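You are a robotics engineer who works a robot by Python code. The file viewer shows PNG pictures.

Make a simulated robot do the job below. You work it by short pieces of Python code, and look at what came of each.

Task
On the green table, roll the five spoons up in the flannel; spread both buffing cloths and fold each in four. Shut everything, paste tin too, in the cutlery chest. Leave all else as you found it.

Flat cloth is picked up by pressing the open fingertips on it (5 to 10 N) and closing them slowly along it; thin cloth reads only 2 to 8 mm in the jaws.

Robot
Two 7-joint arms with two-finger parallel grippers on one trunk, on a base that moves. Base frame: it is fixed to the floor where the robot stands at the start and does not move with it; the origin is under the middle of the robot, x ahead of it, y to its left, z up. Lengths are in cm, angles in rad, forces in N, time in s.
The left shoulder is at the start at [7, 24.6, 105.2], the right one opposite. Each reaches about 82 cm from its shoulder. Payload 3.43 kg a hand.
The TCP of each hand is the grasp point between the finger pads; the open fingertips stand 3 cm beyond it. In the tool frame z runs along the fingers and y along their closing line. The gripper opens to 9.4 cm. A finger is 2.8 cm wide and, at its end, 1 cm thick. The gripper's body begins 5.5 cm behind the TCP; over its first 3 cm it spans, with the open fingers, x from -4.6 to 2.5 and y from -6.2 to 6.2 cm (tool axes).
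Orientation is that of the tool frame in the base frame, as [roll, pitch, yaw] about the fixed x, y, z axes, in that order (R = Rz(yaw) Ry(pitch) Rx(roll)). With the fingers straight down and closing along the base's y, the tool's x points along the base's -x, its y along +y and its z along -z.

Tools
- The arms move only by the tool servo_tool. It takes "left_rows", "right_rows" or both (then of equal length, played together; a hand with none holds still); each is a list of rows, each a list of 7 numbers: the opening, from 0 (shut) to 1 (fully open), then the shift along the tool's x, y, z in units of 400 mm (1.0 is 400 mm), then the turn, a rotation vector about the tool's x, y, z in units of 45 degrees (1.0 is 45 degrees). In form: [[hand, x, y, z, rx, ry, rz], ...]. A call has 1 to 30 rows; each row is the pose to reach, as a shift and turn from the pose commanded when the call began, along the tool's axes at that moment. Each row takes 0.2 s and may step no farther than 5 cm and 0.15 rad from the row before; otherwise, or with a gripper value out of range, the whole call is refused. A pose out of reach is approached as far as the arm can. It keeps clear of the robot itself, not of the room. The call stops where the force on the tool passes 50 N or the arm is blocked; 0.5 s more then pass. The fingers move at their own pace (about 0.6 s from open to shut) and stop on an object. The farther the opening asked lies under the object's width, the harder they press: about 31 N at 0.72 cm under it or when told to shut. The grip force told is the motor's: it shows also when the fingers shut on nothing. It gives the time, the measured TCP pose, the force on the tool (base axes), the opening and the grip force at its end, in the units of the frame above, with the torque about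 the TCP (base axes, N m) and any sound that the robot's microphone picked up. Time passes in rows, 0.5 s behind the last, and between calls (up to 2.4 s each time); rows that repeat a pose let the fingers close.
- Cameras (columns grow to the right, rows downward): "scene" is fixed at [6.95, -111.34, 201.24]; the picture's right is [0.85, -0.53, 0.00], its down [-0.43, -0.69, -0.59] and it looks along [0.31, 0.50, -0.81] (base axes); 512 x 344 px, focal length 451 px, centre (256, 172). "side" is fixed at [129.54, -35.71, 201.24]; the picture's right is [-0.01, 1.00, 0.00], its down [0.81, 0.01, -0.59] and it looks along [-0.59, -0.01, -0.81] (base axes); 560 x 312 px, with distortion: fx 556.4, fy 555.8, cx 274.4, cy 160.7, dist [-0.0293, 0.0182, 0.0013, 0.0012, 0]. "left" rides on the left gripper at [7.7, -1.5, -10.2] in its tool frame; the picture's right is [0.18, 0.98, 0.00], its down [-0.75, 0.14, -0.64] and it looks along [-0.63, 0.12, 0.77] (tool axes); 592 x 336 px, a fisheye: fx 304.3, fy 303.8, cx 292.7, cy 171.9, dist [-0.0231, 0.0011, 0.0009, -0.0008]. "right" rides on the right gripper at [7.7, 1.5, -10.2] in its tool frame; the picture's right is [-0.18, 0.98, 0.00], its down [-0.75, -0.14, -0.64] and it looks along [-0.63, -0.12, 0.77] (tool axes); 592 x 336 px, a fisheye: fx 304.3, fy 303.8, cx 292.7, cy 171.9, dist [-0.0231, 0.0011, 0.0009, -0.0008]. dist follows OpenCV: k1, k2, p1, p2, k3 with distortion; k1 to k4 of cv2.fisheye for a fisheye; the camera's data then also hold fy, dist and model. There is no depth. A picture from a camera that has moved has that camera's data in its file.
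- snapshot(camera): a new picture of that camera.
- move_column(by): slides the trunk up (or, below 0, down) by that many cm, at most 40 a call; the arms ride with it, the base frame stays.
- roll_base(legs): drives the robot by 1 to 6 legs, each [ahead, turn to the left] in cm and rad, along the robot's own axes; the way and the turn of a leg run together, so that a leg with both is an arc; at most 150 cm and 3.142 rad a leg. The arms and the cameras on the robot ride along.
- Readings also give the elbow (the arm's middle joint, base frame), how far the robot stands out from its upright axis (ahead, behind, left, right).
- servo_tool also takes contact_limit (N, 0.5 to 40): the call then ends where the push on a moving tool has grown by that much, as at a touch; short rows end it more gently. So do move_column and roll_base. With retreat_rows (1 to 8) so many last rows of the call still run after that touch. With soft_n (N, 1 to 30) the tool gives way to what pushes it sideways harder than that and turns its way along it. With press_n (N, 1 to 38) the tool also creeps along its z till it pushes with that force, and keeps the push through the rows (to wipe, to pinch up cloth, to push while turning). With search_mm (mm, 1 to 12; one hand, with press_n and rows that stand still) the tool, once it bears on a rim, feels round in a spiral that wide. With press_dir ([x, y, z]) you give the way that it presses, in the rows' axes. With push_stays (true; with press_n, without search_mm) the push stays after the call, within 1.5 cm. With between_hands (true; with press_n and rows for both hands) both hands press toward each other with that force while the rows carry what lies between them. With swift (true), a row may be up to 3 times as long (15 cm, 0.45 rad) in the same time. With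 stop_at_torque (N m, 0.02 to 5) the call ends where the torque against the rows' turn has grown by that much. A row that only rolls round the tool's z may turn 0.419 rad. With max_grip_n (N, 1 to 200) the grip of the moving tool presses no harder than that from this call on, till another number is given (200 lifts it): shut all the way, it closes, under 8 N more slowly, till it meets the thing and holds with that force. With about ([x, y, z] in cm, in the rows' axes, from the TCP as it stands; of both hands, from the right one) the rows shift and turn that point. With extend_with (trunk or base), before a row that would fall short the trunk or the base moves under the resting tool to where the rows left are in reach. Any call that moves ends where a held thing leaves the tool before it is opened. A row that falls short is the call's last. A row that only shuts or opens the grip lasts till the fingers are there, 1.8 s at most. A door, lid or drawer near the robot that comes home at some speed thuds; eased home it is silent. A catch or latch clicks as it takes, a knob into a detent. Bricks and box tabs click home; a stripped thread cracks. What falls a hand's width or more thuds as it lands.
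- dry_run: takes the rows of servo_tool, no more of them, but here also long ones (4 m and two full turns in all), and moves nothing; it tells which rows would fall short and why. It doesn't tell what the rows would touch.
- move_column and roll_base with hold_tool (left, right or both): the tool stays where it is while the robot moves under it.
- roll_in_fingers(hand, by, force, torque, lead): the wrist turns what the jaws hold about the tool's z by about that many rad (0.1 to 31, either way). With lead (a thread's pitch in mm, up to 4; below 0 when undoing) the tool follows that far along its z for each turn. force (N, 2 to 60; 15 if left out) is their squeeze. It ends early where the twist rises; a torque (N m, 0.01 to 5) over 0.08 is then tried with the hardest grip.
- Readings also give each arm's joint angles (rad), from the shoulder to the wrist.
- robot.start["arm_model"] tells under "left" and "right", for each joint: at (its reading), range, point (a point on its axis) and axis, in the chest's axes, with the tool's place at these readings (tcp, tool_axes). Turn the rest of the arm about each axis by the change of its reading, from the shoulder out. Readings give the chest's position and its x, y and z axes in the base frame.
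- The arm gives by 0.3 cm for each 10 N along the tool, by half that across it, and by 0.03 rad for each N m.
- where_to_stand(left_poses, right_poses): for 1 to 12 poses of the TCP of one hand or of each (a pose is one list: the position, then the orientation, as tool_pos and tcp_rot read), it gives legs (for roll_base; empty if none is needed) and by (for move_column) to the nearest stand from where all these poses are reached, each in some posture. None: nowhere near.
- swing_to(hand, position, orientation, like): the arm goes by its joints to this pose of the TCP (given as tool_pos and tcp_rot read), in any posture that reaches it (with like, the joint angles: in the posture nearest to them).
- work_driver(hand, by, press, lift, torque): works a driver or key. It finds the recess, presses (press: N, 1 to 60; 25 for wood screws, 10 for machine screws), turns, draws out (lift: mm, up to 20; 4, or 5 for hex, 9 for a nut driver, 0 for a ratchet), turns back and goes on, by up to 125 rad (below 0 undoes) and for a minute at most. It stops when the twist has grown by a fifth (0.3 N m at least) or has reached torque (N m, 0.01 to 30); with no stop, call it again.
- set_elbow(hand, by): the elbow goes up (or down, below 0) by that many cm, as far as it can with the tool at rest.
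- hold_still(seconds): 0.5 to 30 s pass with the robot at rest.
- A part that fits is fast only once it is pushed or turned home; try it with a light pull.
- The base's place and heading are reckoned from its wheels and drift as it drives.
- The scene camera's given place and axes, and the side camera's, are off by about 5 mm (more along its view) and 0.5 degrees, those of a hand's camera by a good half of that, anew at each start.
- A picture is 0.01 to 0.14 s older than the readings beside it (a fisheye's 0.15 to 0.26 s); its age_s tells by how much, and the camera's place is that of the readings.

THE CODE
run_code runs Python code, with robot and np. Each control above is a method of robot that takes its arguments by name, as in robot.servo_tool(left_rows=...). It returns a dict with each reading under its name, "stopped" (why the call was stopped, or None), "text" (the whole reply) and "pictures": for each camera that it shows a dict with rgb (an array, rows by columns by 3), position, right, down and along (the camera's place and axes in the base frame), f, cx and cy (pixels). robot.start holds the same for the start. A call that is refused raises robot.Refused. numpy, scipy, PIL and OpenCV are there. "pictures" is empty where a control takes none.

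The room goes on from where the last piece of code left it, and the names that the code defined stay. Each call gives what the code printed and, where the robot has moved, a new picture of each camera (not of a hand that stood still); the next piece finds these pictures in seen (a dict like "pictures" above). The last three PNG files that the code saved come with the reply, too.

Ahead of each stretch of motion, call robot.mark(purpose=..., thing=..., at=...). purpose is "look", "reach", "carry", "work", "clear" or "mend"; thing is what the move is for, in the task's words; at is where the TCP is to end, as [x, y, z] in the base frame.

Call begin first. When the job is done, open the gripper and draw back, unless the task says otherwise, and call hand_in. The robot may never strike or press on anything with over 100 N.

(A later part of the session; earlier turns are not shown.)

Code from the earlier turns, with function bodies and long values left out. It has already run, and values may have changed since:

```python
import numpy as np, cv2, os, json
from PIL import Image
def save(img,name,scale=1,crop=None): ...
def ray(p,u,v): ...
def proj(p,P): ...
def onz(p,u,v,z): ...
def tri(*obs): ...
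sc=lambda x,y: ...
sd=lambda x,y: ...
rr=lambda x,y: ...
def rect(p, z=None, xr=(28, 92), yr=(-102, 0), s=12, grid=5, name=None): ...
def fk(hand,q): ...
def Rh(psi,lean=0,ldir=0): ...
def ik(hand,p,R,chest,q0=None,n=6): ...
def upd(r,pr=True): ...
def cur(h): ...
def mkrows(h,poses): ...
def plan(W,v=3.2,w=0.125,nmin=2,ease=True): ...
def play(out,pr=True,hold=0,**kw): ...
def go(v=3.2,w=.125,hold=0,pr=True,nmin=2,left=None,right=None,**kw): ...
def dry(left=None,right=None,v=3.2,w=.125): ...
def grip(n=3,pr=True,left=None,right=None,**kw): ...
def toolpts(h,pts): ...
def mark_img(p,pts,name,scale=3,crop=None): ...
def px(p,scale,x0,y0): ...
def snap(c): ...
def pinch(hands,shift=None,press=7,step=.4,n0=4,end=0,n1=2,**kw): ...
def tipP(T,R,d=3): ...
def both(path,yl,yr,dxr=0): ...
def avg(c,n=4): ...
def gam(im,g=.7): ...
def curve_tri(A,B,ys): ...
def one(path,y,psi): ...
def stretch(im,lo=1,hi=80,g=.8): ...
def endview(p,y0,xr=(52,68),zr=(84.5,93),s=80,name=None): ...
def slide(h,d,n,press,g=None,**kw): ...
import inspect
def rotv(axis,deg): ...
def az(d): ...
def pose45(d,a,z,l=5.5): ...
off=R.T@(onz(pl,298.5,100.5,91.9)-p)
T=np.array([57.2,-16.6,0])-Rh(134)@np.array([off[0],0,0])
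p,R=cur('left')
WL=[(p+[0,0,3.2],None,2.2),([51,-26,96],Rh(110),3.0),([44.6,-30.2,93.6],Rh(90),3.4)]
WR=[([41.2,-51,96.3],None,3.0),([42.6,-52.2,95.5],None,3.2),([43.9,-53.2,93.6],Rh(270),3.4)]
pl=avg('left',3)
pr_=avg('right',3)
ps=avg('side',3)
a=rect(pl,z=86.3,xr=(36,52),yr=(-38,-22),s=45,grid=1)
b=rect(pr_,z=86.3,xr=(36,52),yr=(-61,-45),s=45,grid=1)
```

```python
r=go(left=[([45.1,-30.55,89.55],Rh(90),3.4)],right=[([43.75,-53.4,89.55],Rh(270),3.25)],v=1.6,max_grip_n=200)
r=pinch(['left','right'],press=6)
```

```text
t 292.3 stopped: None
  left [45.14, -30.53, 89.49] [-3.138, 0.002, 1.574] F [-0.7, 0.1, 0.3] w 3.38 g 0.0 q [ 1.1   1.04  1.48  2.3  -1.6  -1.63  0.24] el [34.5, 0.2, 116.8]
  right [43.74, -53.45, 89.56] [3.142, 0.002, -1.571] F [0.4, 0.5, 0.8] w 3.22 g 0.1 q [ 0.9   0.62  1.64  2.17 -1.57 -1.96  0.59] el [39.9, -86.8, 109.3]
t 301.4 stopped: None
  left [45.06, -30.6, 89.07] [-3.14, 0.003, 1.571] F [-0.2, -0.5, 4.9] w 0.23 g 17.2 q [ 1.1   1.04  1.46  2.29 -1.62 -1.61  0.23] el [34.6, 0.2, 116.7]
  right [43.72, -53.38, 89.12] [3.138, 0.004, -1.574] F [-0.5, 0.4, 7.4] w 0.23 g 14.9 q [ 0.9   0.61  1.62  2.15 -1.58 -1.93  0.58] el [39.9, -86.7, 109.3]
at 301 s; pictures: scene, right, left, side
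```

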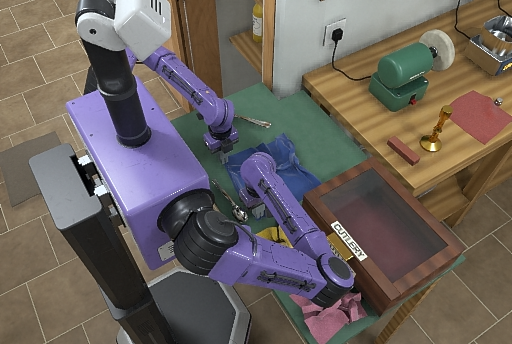

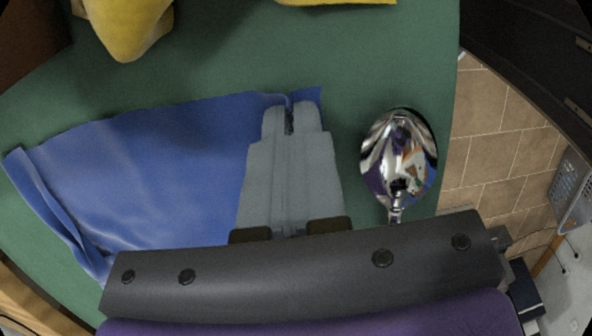

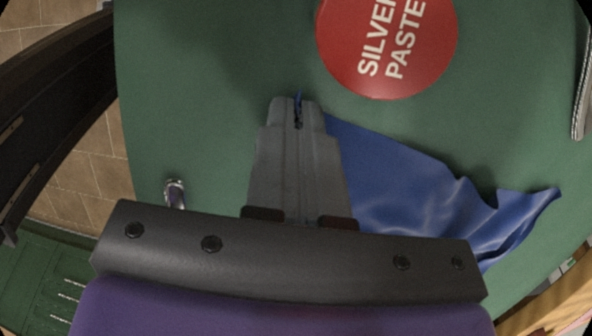

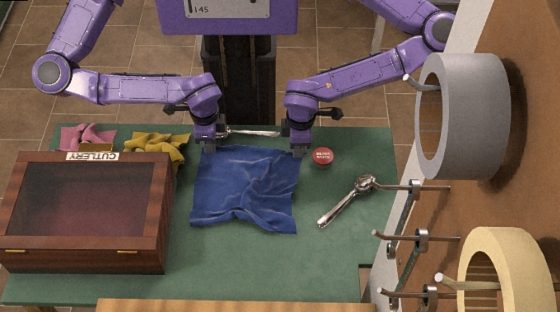

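```python
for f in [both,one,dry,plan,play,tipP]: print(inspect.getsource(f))
P=[(45.5,91,-3,0),(49,100,-15,0),(56,110,-32,0),(65,117.5,-46,0),(76,119.5,-52,0)]
W=both(P,-30.7,-53.8)
print(type(W))
```

```text
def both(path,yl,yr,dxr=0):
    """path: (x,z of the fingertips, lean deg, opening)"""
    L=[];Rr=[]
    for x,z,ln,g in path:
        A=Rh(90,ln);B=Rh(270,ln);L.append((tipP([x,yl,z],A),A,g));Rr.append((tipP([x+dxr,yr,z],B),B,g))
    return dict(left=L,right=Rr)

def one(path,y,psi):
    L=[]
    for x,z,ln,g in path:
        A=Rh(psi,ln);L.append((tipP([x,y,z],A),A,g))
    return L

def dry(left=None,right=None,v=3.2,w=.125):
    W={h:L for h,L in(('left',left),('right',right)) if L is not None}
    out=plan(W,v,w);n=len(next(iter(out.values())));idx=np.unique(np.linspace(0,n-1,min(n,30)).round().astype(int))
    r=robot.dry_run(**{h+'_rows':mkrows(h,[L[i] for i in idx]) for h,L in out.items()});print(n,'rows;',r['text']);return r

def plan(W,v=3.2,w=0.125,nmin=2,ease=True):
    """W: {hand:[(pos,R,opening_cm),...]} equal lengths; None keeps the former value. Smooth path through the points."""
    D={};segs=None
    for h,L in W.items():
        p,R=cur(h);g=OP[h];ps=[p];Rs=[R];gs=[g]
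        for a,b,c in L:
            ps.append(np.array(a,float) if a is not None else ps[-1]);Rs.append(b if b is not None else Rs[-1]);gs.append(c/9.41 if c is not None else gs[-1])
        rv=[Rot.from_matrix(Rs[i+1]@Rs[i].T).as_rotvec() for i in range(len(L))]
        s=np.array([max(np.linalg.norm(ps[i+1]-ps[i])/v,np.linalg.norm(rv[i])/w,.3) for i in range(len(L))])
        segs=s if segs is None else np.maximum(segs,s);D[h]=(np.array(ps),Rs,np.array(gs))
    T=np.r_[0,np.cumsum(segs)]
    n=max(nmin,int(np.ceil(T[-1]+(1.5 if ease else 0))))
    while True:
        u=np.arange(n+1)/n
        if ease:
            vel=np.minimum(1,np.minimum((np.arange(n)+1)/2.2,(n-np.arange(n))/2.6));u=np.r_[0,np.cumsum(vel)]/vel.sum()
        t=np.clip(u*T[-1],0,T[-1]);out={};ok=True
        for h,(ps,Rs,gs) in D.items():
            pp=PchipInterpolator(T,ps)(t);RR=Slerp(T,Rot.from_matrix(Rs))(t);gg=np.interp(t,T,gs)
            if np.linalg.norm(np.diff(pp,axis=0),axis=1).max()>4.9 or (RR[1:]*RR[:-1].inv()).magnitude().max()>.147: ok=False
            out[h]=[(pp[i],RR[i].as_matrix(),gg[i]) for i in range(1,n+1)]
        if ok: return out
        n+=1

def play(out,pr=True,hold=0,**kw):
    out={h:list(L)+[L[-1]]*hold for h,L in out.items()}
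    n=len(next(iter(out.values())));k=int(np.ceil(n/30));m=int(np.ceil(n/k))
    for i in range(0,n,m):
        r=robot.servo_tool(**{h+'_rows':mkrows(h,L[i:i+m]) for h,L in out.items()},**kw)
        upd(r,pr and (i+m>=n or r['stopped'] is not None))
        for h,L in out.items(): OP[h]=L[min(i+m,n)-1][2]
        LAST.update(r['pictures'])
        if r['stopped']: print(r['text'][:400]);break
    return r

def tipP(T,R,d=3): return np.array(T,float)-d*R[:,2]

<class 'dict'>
at 301 s; pictures: none, as the robot has not moved
```

```python
d=dry(**W)
if 'every row is in reach' in d['text']:
    r=go(**W,v=2.8)
    ps=snap('side');pc=snap('scene')
    save(ps['rgb'],'a.png',4,(130,40,400,300));save(pc['rgb'],'b.png',5,(180,30,400,250))
```

```text
17 rows; left hand would fall short: row 6, 7 (row 6: joint 4 at its end (1 is at the shoulder); short by 1.0 cm and 0.035 rad; another posture of the arm reaches the last pose; with extend_with the robot looks for a place from which the rows are in reach)
at 301 s; pictures: scene, side
```

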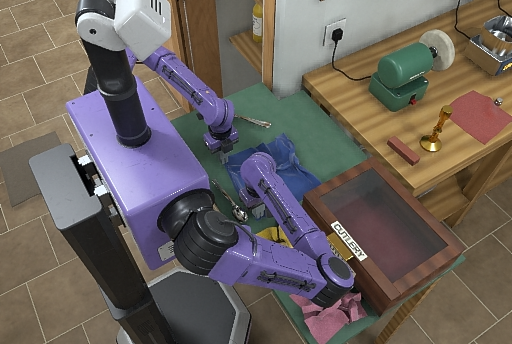

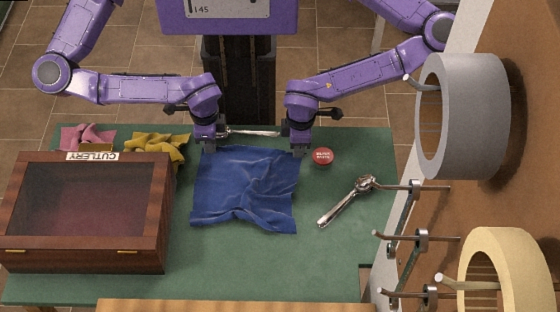

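```python
P=[(46,91,-2,0),(52,100,-12,0),(60,110,-28,0),(68,117.5,-43,0),(76,119.5,-50,0)]
W=both(P,-30.7,-53.8)
d=dry(**W)
if 'every row is in reach' in d['text']:
    r=go(**W,v=2.8)
    ps=snap('side');pc=snap('scene')
    save(ps['rgb'],'a.png',4,(130,40,400,300));save(pc['rgb'],'b.png',5,(180,30,400,250))
```

```text
16 rows; every row is in reach
t 305.7 stopped: None
  left [73.74, -30.66, 121.21] [2.269, -0.002, 1.573] F [0.7, 1.3, -2.4] w 0.23 g 17.0 q [ 1.55  0.83  1.84  1.9  -1.77 -1.63 -0.03] el [41.0, -3.7, 125.31]
  right [73.63, -53.68, 121.26] [-2.266, -0.007, -1.569] F [0.9, 1.2, 0.5] w 0.23 g 14.4 q [ 1.4   0.45  2.    1.76 -1.85 -1.94  0.15] el [47.0, -82.6, 121.6]
at 306 s; pictures: scene, right, left, side, a.png, b.png
```

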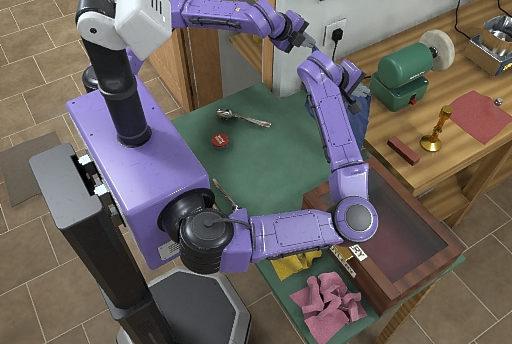

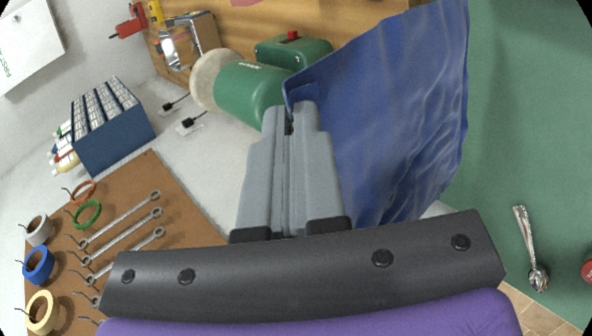

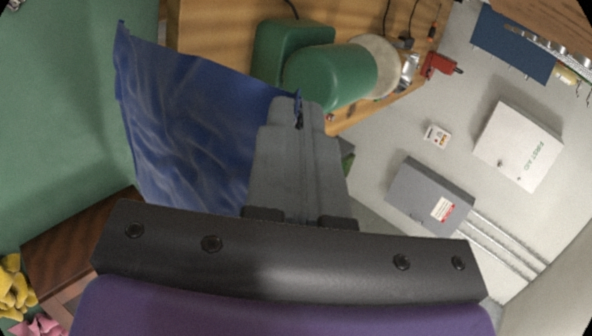

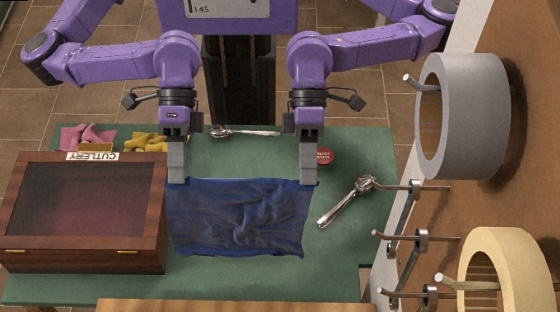

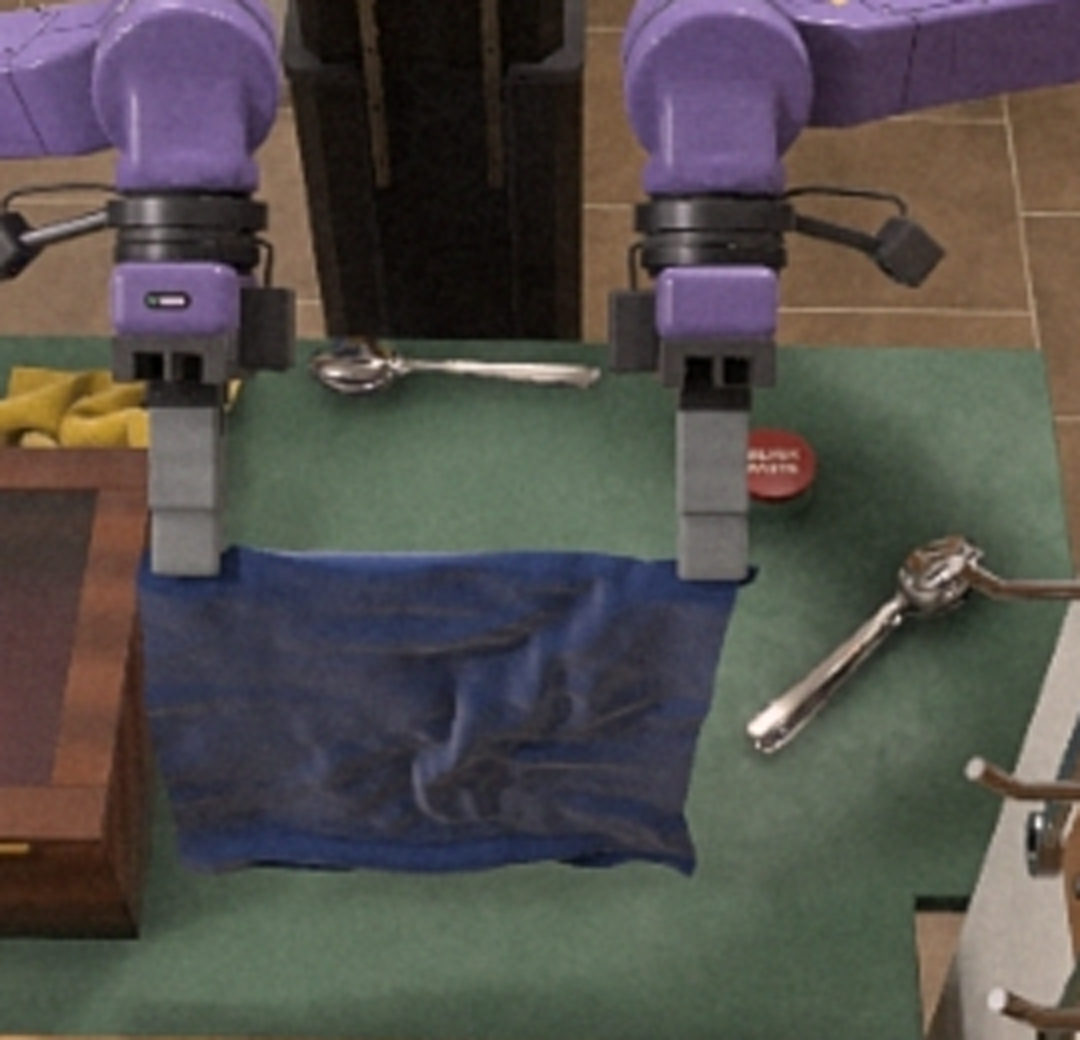

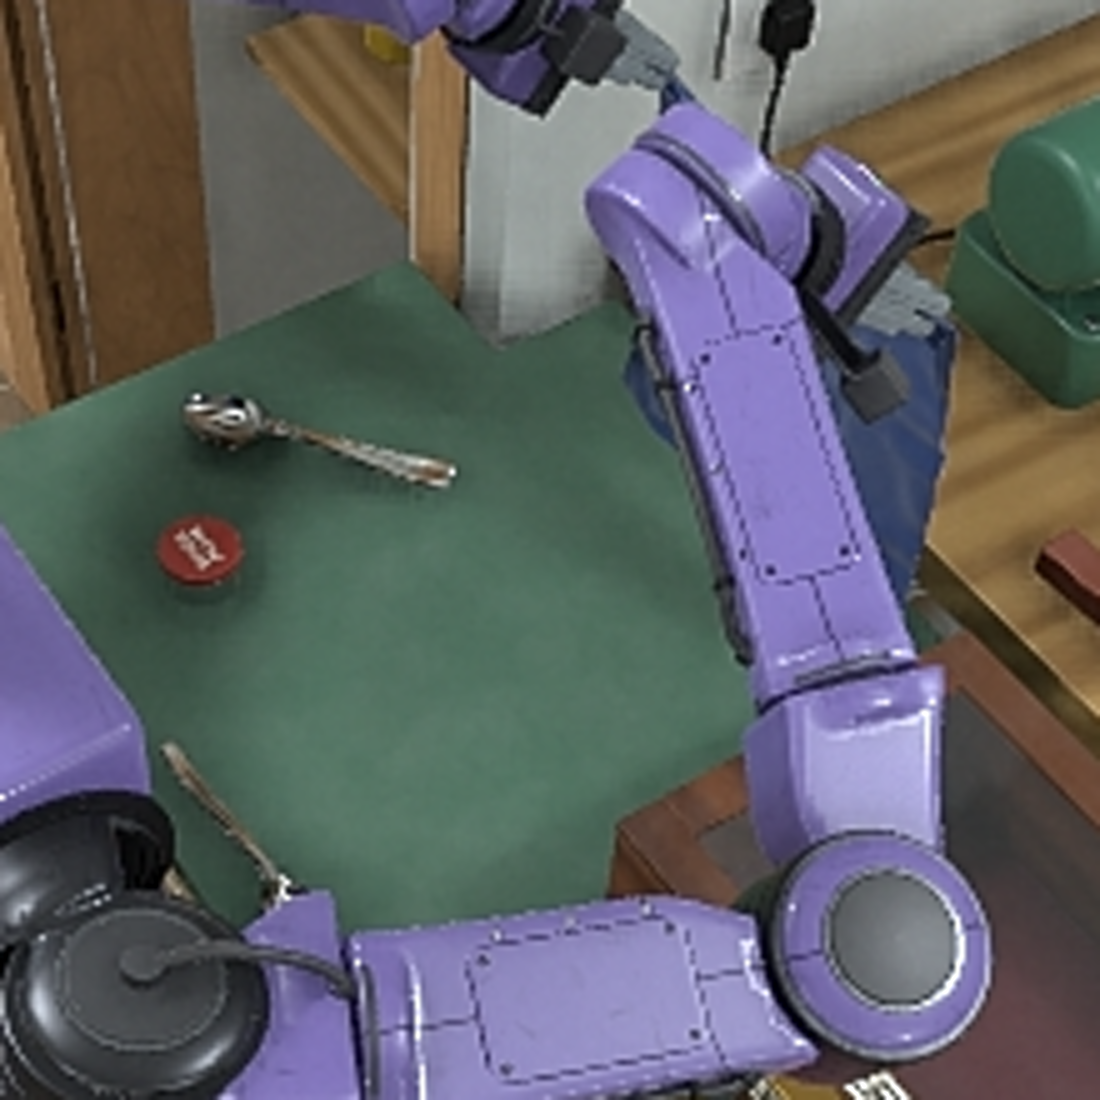

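```python
P=[(75.3,116.3,-46,0),(69.5,111.3,-35,0),(60,102,-18,0),(50.5,93,-5,0),(45.6,88.6,0,0),(44.2,86.6,0,0)]
W=both(P,-30.7,-53.8)
d=dry(**W)
if 'every row is in reach' in d['text']:
    r=go(**W,v=2.2)
    ps=avg('side',3)
    im=rect(ps,xr=(34,82),yr=(-62,-20),s=22,grid=2,name='a.png')
```

```text
16 rows; every row is in reach
t 313.0 stopped: None
  left [44.2, -30.68, 89.62] [3.14, 0.0, 1.572] F [0.0, 0.0, 0.0] w 0.23 g 17.3 q [ 1.09  1.05  1.47  2.33 -1.62 -1.64  0.26] el [34.3, 0.4, 116.8]
  right [44.24, -53.65, 89.6] [3.14, 0.002, -1.573] F [0.1, 0.4, 0.0] w 0.23 g 14.7 q [ 0.91  0.62  1.64  2.15 -1.56 -1.94  0.58] el [40.0, -87.0, 109.6]
at 313 s; pictures: scene, right, left, side, a.png
```

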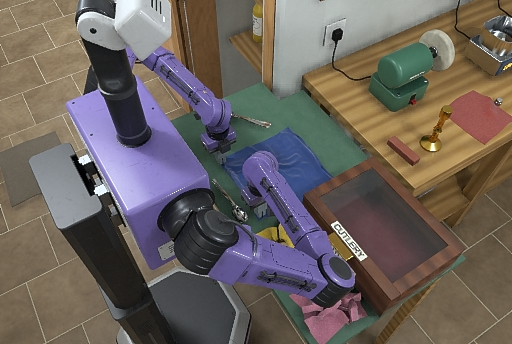

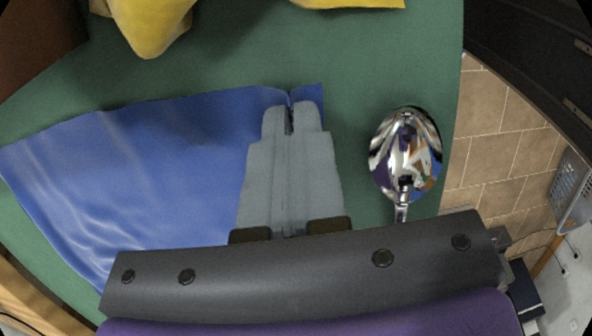

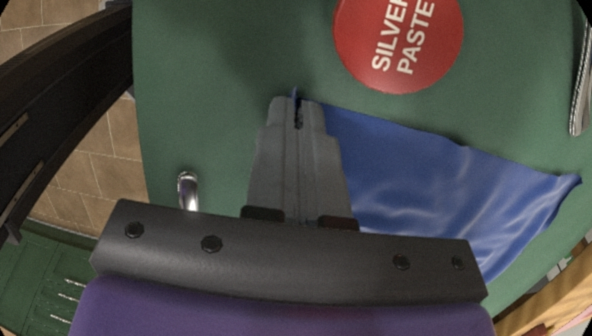

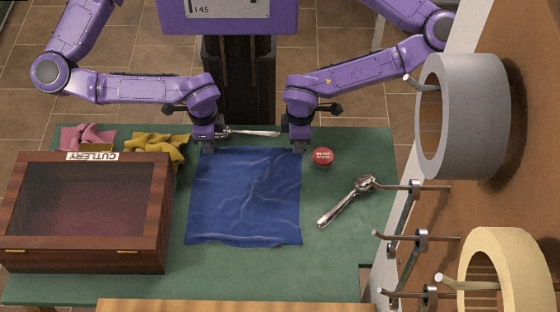

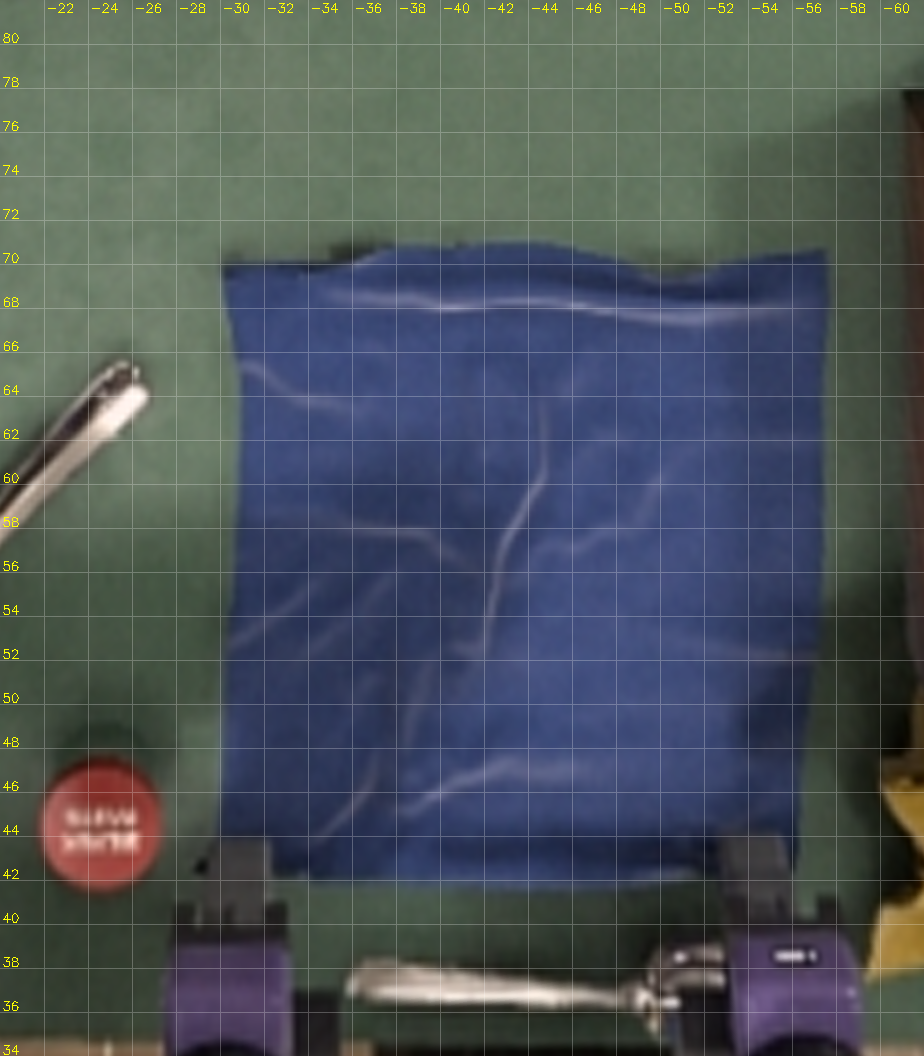

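```python
grip(3,left=2.6,right=2.6,pr=False)
robot.mark(purpose='reach',thing='spoons',at=[38.8,-45.9,89.9])
WL=[([44.3,-30.7,93.6],None,2.6),([52,-23.5,96],Rh(116),2.6),([58.3,-17.8,94.2],Rh(134),2.6)]
WR=[([44.2,-53.6,93.2],None,2.6),([41.2,-49.5,95],None,2.5),([38.8,-46.2,94],Rh(270),2.4)]
dry(left=WL,right=WR)
r=go(left=WL,right=WR,v=3.0,hold=1)
pl=avg('left',3);pr_=avg('right',3);ps=avg('side',3)
a=rect(pl,z=88.1,xr=(52,68),yr=(-27,-11),s=45,grid=1);b=rect(pr_,z=87.9,xr=(31,47),yr=(-54,-38),s=45,grid=1)
Image.fromarray(np.hstack([a,b])).save('a.png')
im=rect(ps,xr=(34,76),yr=(-62,-20),s=22,grid=2,name='b.png')
```

```text
10 rows; every row is in reach
t 316.7 stopped: None
  left [58.35, -17.83, 94.16] [-3.14, -0.005, 2.337] F [-0.4, 0.0, 0.0] w 2.62 g 0.1 q [ 1.27  1.17  1.58  1.91 -1.28 -1.63  0.44] el [32.7, 2.3, 120.8]
  right [38.72, -46.25, 94.0] [3.14, 0.0, -1.573] F [-0.1, -0.1, 0.2] w 2.32 g 0.1 q [ 1.03  0.34  1.56  2.17 -1.39 -2.1   0.95] el [44.1, -79.3, 110.3]
at 317 s; pictures: scene, right, left, side, a.png, b.png
```

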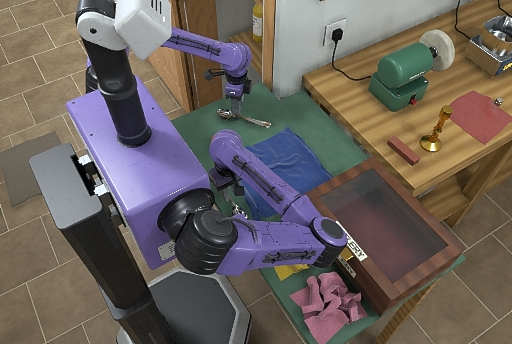

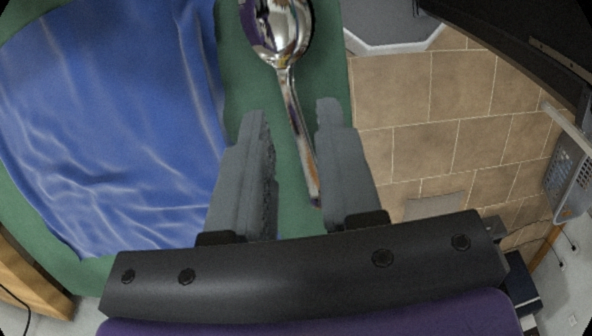

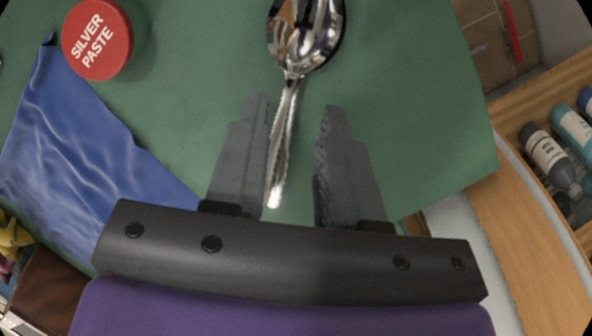

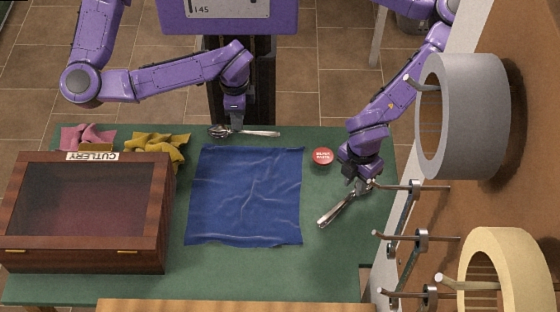

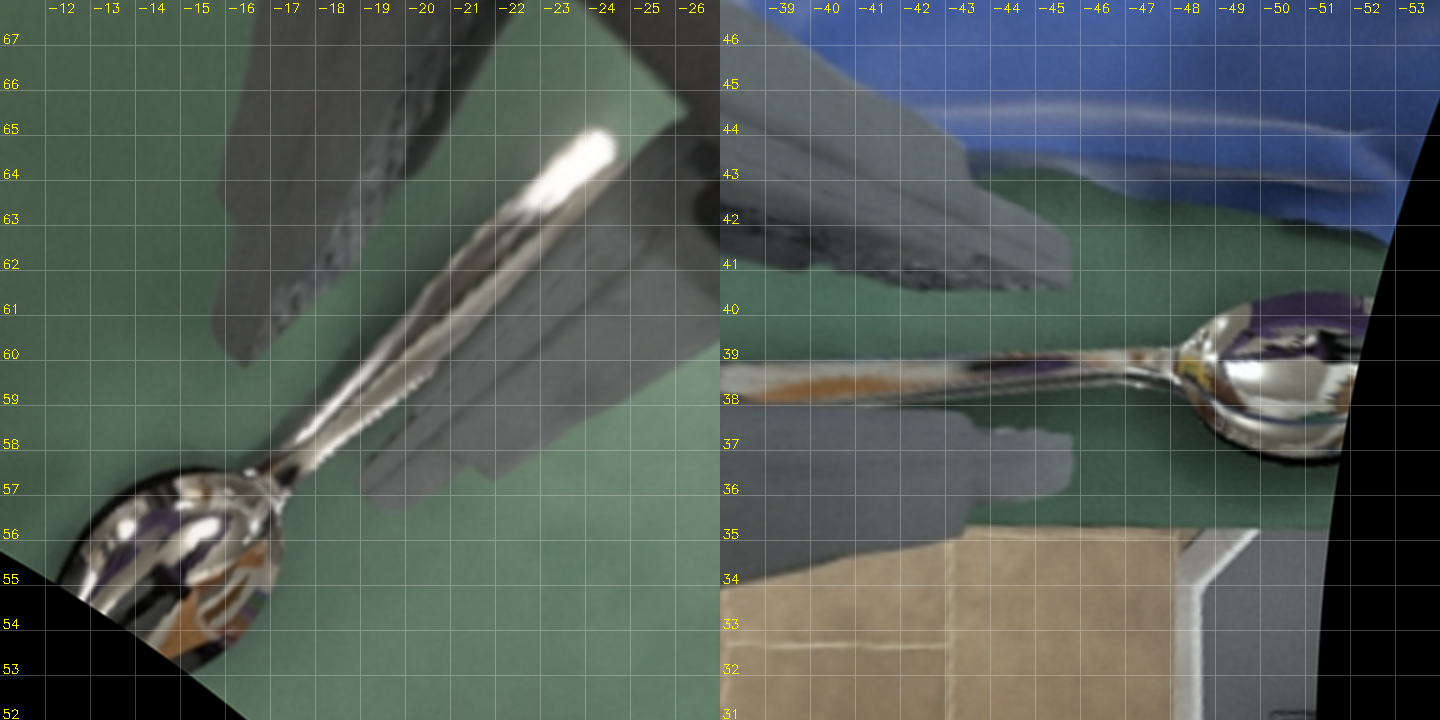

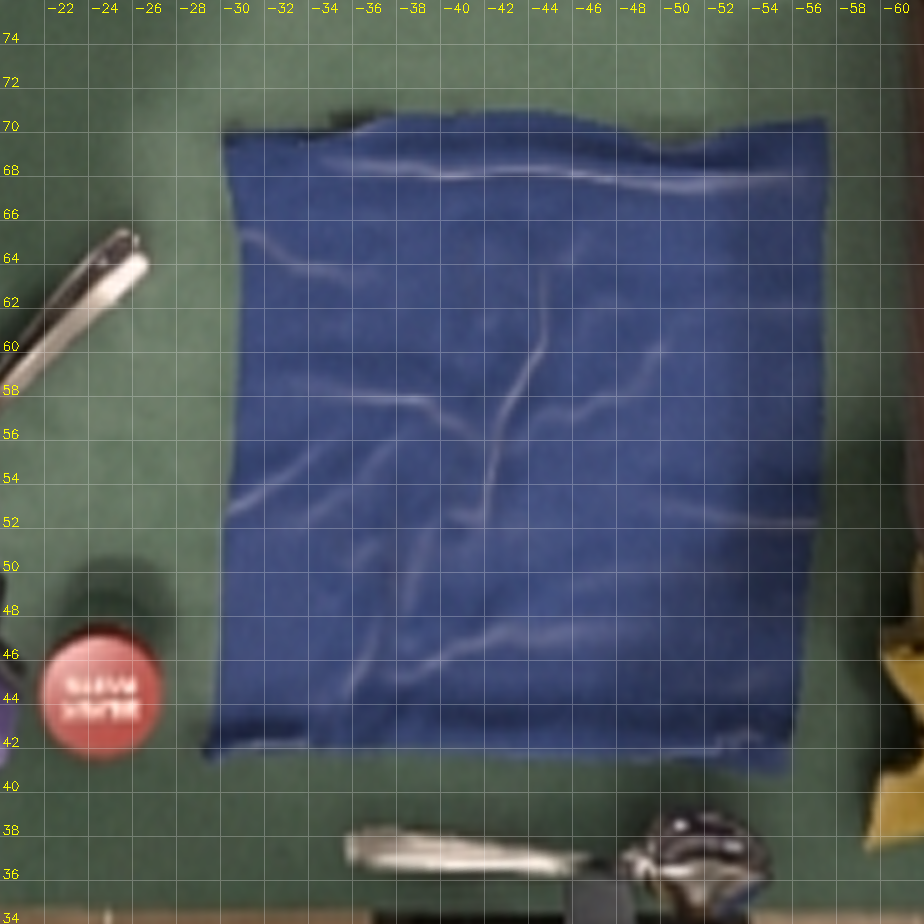

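```python
r=go(left=[([58.5,-18.35,89.85],Rh(135),2.5)],right=[([38.8,-46.1,89.85],Rh(269),2.3)],v=1.7,hold=1)
r=grip(4,left=0,right=0,max_grip_n=25)
robot.mark(purpose='carry',thing='spoons',at=[54.3,-45.2,90.2])
WL=[([58.5,-18.4,92.6],Rh(135),0),([58.2,-21,94],Rh(122),0),([57.8,-23,94.5],Rh(112),0)]
WR=[([38.9,-46.1,93],Rh(269),0),([46,-45.6,94.6],Rh(272),0),([54.3,-45.2,92.6],Rh(275),0)]
r=go(left=WL,right=WR,v=2.6,hold=1)
pl=avg('left',3);pr_=avg('right',3);ps=avg('side',3)
save(ps['rgb'],'a.png',7,(170,110,390,255))
```

```text
t 318.2 stopped: None
  left [58.49, -18.37, 89.91] [-3.142, 0.002, 2.354] F [-0.5, 0.0, 0.3] w 2.62 g 0.1 q [ 1.21  1.12  1.54  1.85 -1.39 -1.51  0.42] el [33.5, 1.6, 119.4]
  right [38.85, -46.09, 89.83] [3.14, -0.002, -1.579] F [0.2, 0.4, 0.2] w 2.32 g 0.1 q [ 0.94  0.34  1.52  2.1  -1.54 -2.02  0.86] el [42.6, -79.4, 108.1]
t 319.8 stopped: None
  left [58.52, -18.34, 89.85] [-3.142, 0.002, 2.354] F [-0.4, -0.5, 0.2] w 0.62 g 26.2 q [ 1.21  1.12  1.54  1.85 -1.39 -1.51  0.42] el [33.6, 1.5, 119.4]
  right [38.88, -46.08, 89.82] [3.14, -0.002, -1.585] F [-0.1, 0.3, 0.2] w 0.6 g 29.5 q [ 0.94  0.34  1.52  2.1  -1.54 -2.02  0.87] el [42.6, -79.4, 108.1]
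t 322.2 stopped: None
  left [57.8, -22.94, 94.51] [3.142, 0.007, 1.955] F [-0.2, 0.7, -1.5] w 0.62 g 26.4 q [ 1.26  1.08  1.6   1.96 -1.3  -1.66  0.21] el [34.9, 0.9, 120.0]
  right [54.23, -45.22, 92.68] [-3.138, 0.005, -1.484] F [0.0, 0.5, -0.7] w 0.6 g 29.5 q [ 1.02  0.27  1.76  1.7  -1.42 -2.03  0.38] el [44.5, -77.5, 110.3]
at 322 s; pictures: scene, right, left, side, a.png
```

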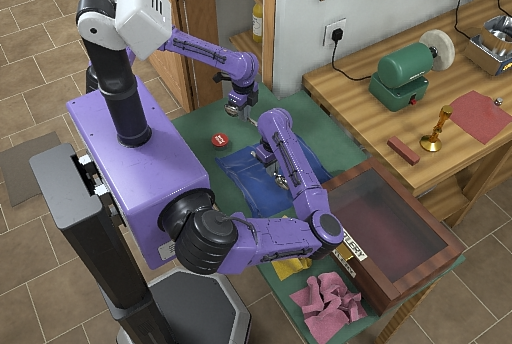

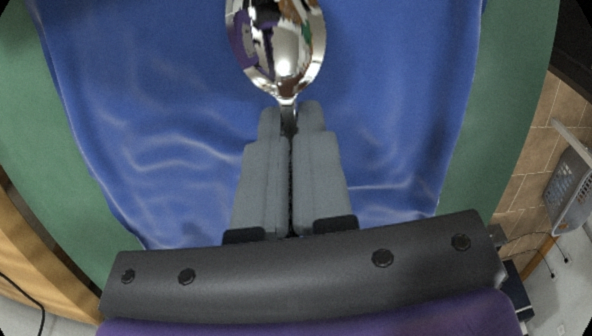

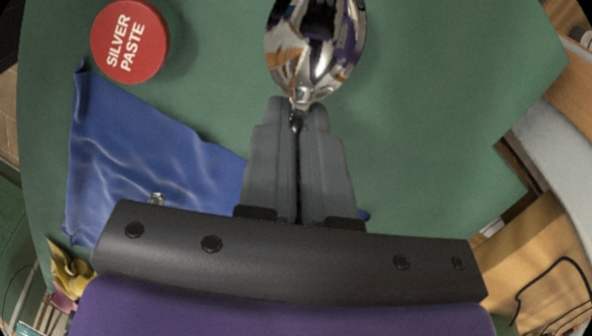

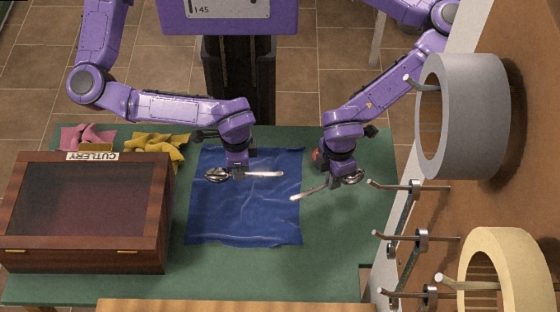

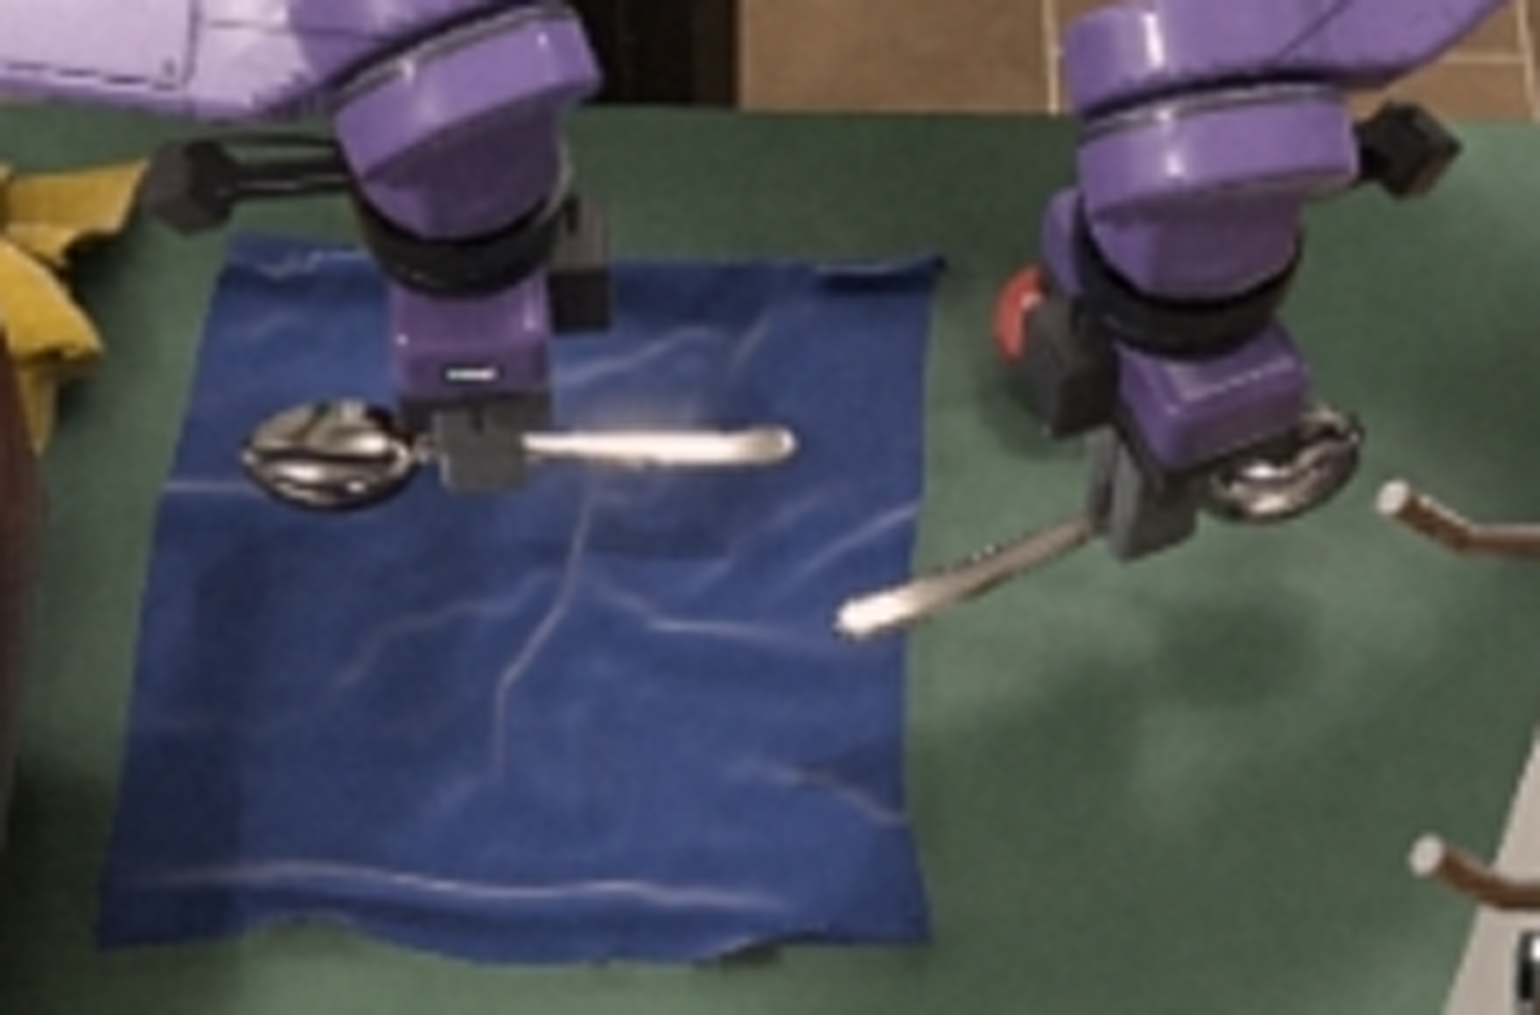

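```python
r=go(right=[([55.6,-45.0,90.15],Rh(273),0)],v=1.4,hold=1)
grip(2,right=2.0,pr=False)
WR=[([55.6,-45.1,94.2],None,2.0),([62,-52,98],Rh(271),2.6),([68.5,-53.5,97.5],Rh(270),3.2),([68.8,-53.5,97.2],Rh(270),3.3)]
WL=[([57.9,-24.5,94.6],Rh(109),0),([58,-31,94.8],Rh(100),0),([58.2,-40.5,93.8],Rh(93.5),0),([58.25,-42.0,92.3],Rh(93),0)]
dry(left=WL,right=WR)
r=go(left=WL,right=WR,v=2.8,hold=1)
pl=avg('left',3);pr_=avg('right',3);ps=avg('side',3)
im=rect(pl,z=87,xr=(48,66),yr=(-56,-30),s=40,grid=1,name='a.png')
```

```text
t 323.4 stopped: None
  left [57.81, -22.95, 94.51] [3.142, 0.007, 1.957] F [0.2, 0.8, -1.6] w 0.62 g 26.5 q [ 1.26  1.08  1.6   1.96 -1.3  -1.67  0.21] el [34.9, 0.9, 120.0]
  right [55.62, -44.94, 90.15] [3.138, -0.002, -1.515] F [-0.3, 0.4, -0.7] w 0.6 g 28.9 q [ 0.98  0.24  1.76  1.6  -1.49 -1.98  0.32] el [44.1, -76.5, 109.3]
10 rows; every row is in reach
t 326.9 stopped: None
  left [58.23, -42.07, 92.18] [3.138, -0.003, 1.623] F [0.1, 0.5, -1.2] w 0.62 g 25.8 q [ 1.25  0.51  1.55  1.73 -1.35 -1.74  0.26] el [44.8, -11.8, 116.4]
  right [68.76, -53.55, 97.16] [-3.14, -0.002, -1.574] F [-0.5, 0.2, 0.3] w 3.13 g 0.1 q [ 1.14  0.3   1.95  1.31 -1.34 -2.07  0.04] el [46.2, -78.3, 113.9]
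at 327 s; pictures: scene, right, left, side, a.png
```

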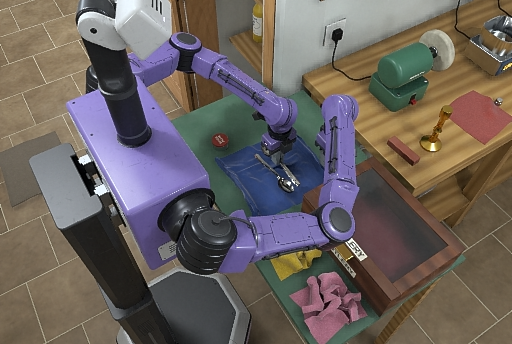

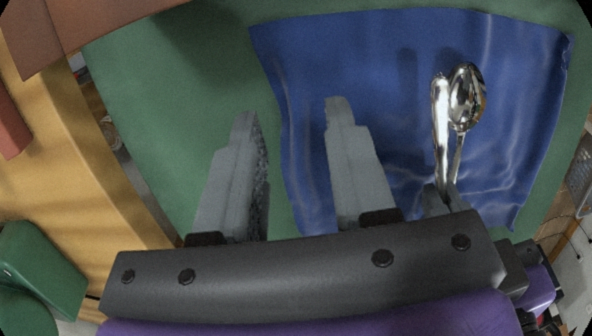

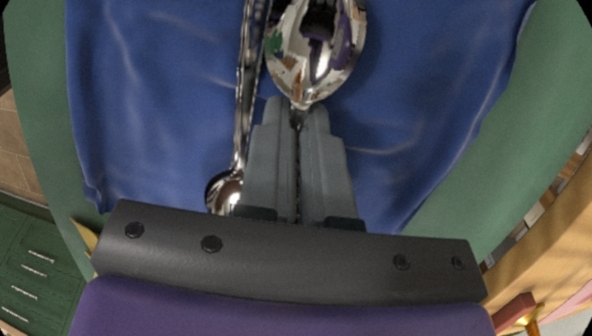

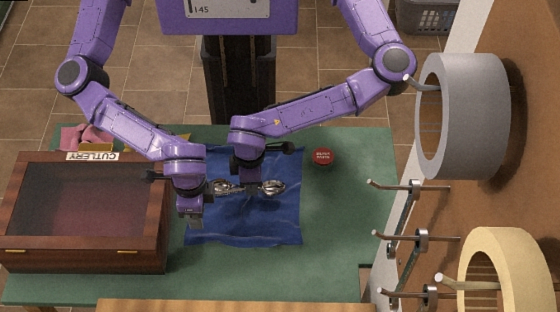

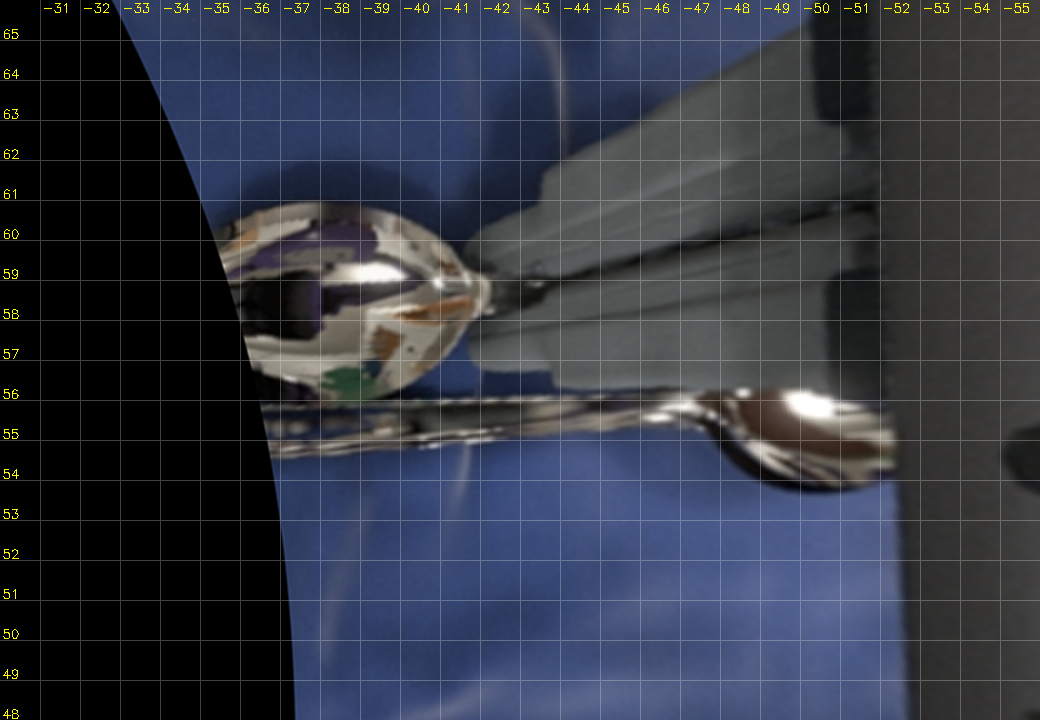

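```python
r=go(left=[([58.25,-42.0,90.2],Rh(93),0)],v=1.2,hold=1)
grip(2,left=1.8,pr=False)
robot.mark(purpose='reach',thing='flannel, far edge',at=[69,-37,89.1])
WL=[([58.3,-41.9,94.4],None,1.9),([64,-38,96],Rh(90),2.8),([69,-36.8,94.2],Rh(88),3.4)]
WR=[([68.9,-53.3,97.2],None,3.3),([69,-51.5,96.5],None,3.3),([69,-49.6,94.2],Rh(268),3.4)]
dry(left=WL,right=WR)
r=go(left=WL,right=WR,v=2.8,hold=1,max_grip_n=200)
pl=avg('left',3);pr_=avg('right',3);ps=avg('side',3)
a=rect(pl,z=86.3,xr=(60,77),yr=(-46,-28),s=40,grid=1);b=rect(pr_,z=86.3,xr=(60,77),yr=(-59,-41),s=40,grid=1)
Image.fromarray(np.hstack([a,b])).save('a.png')
save(ps['rgb'],'b.png',8,(170,125,330,265))
```

```text
t 328.2 stopped: None
  left [58.23, -42.04, 90.19] [3.14, -0.003, 1.623] F [-0.2, 0.1, -1.4] w 0.62 g 26.3 q [ 1.22  0.5   1.53  1.7  -1.4  -1.69  0.23] el [44.7, -12.0, 115.6]
  right [68.78, -53.54, 97.17] [-3.14, -0.004, -1.574] F [-0.1, 0.4, 0.2] w 3.13 g 0.2 q [ 1.14  0.3   1.95  1.31 -1.34 -2.07  0.04] el [46.2, -78.3, 114.0]
7 rows; every row is in reach
t 331.2 stopped: None
  left [68.94, -36.75, 94.18] [-3.14, 0.0, 1.536] F [-0.4, 0.0, -0.5] w 3.33 g 0.1 q [ 1.29  0.46  1.64  1.35 -1.26 -1.76 -0.18] el [45.7, -12.9, 117.6]
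  right [68.96, -49.63, 94.26] [3.138, 0.005, -1.607] F [0.3, 0.5, 0.1] w 3.43 g 0.1 q [ 1.12  0.17  1.92  1.16 -1.43 -1.98  0.02] el [46.4, -74.5, 113.1]
at 331 s; pictures: scene, right, left, side, a.png, b.png
```

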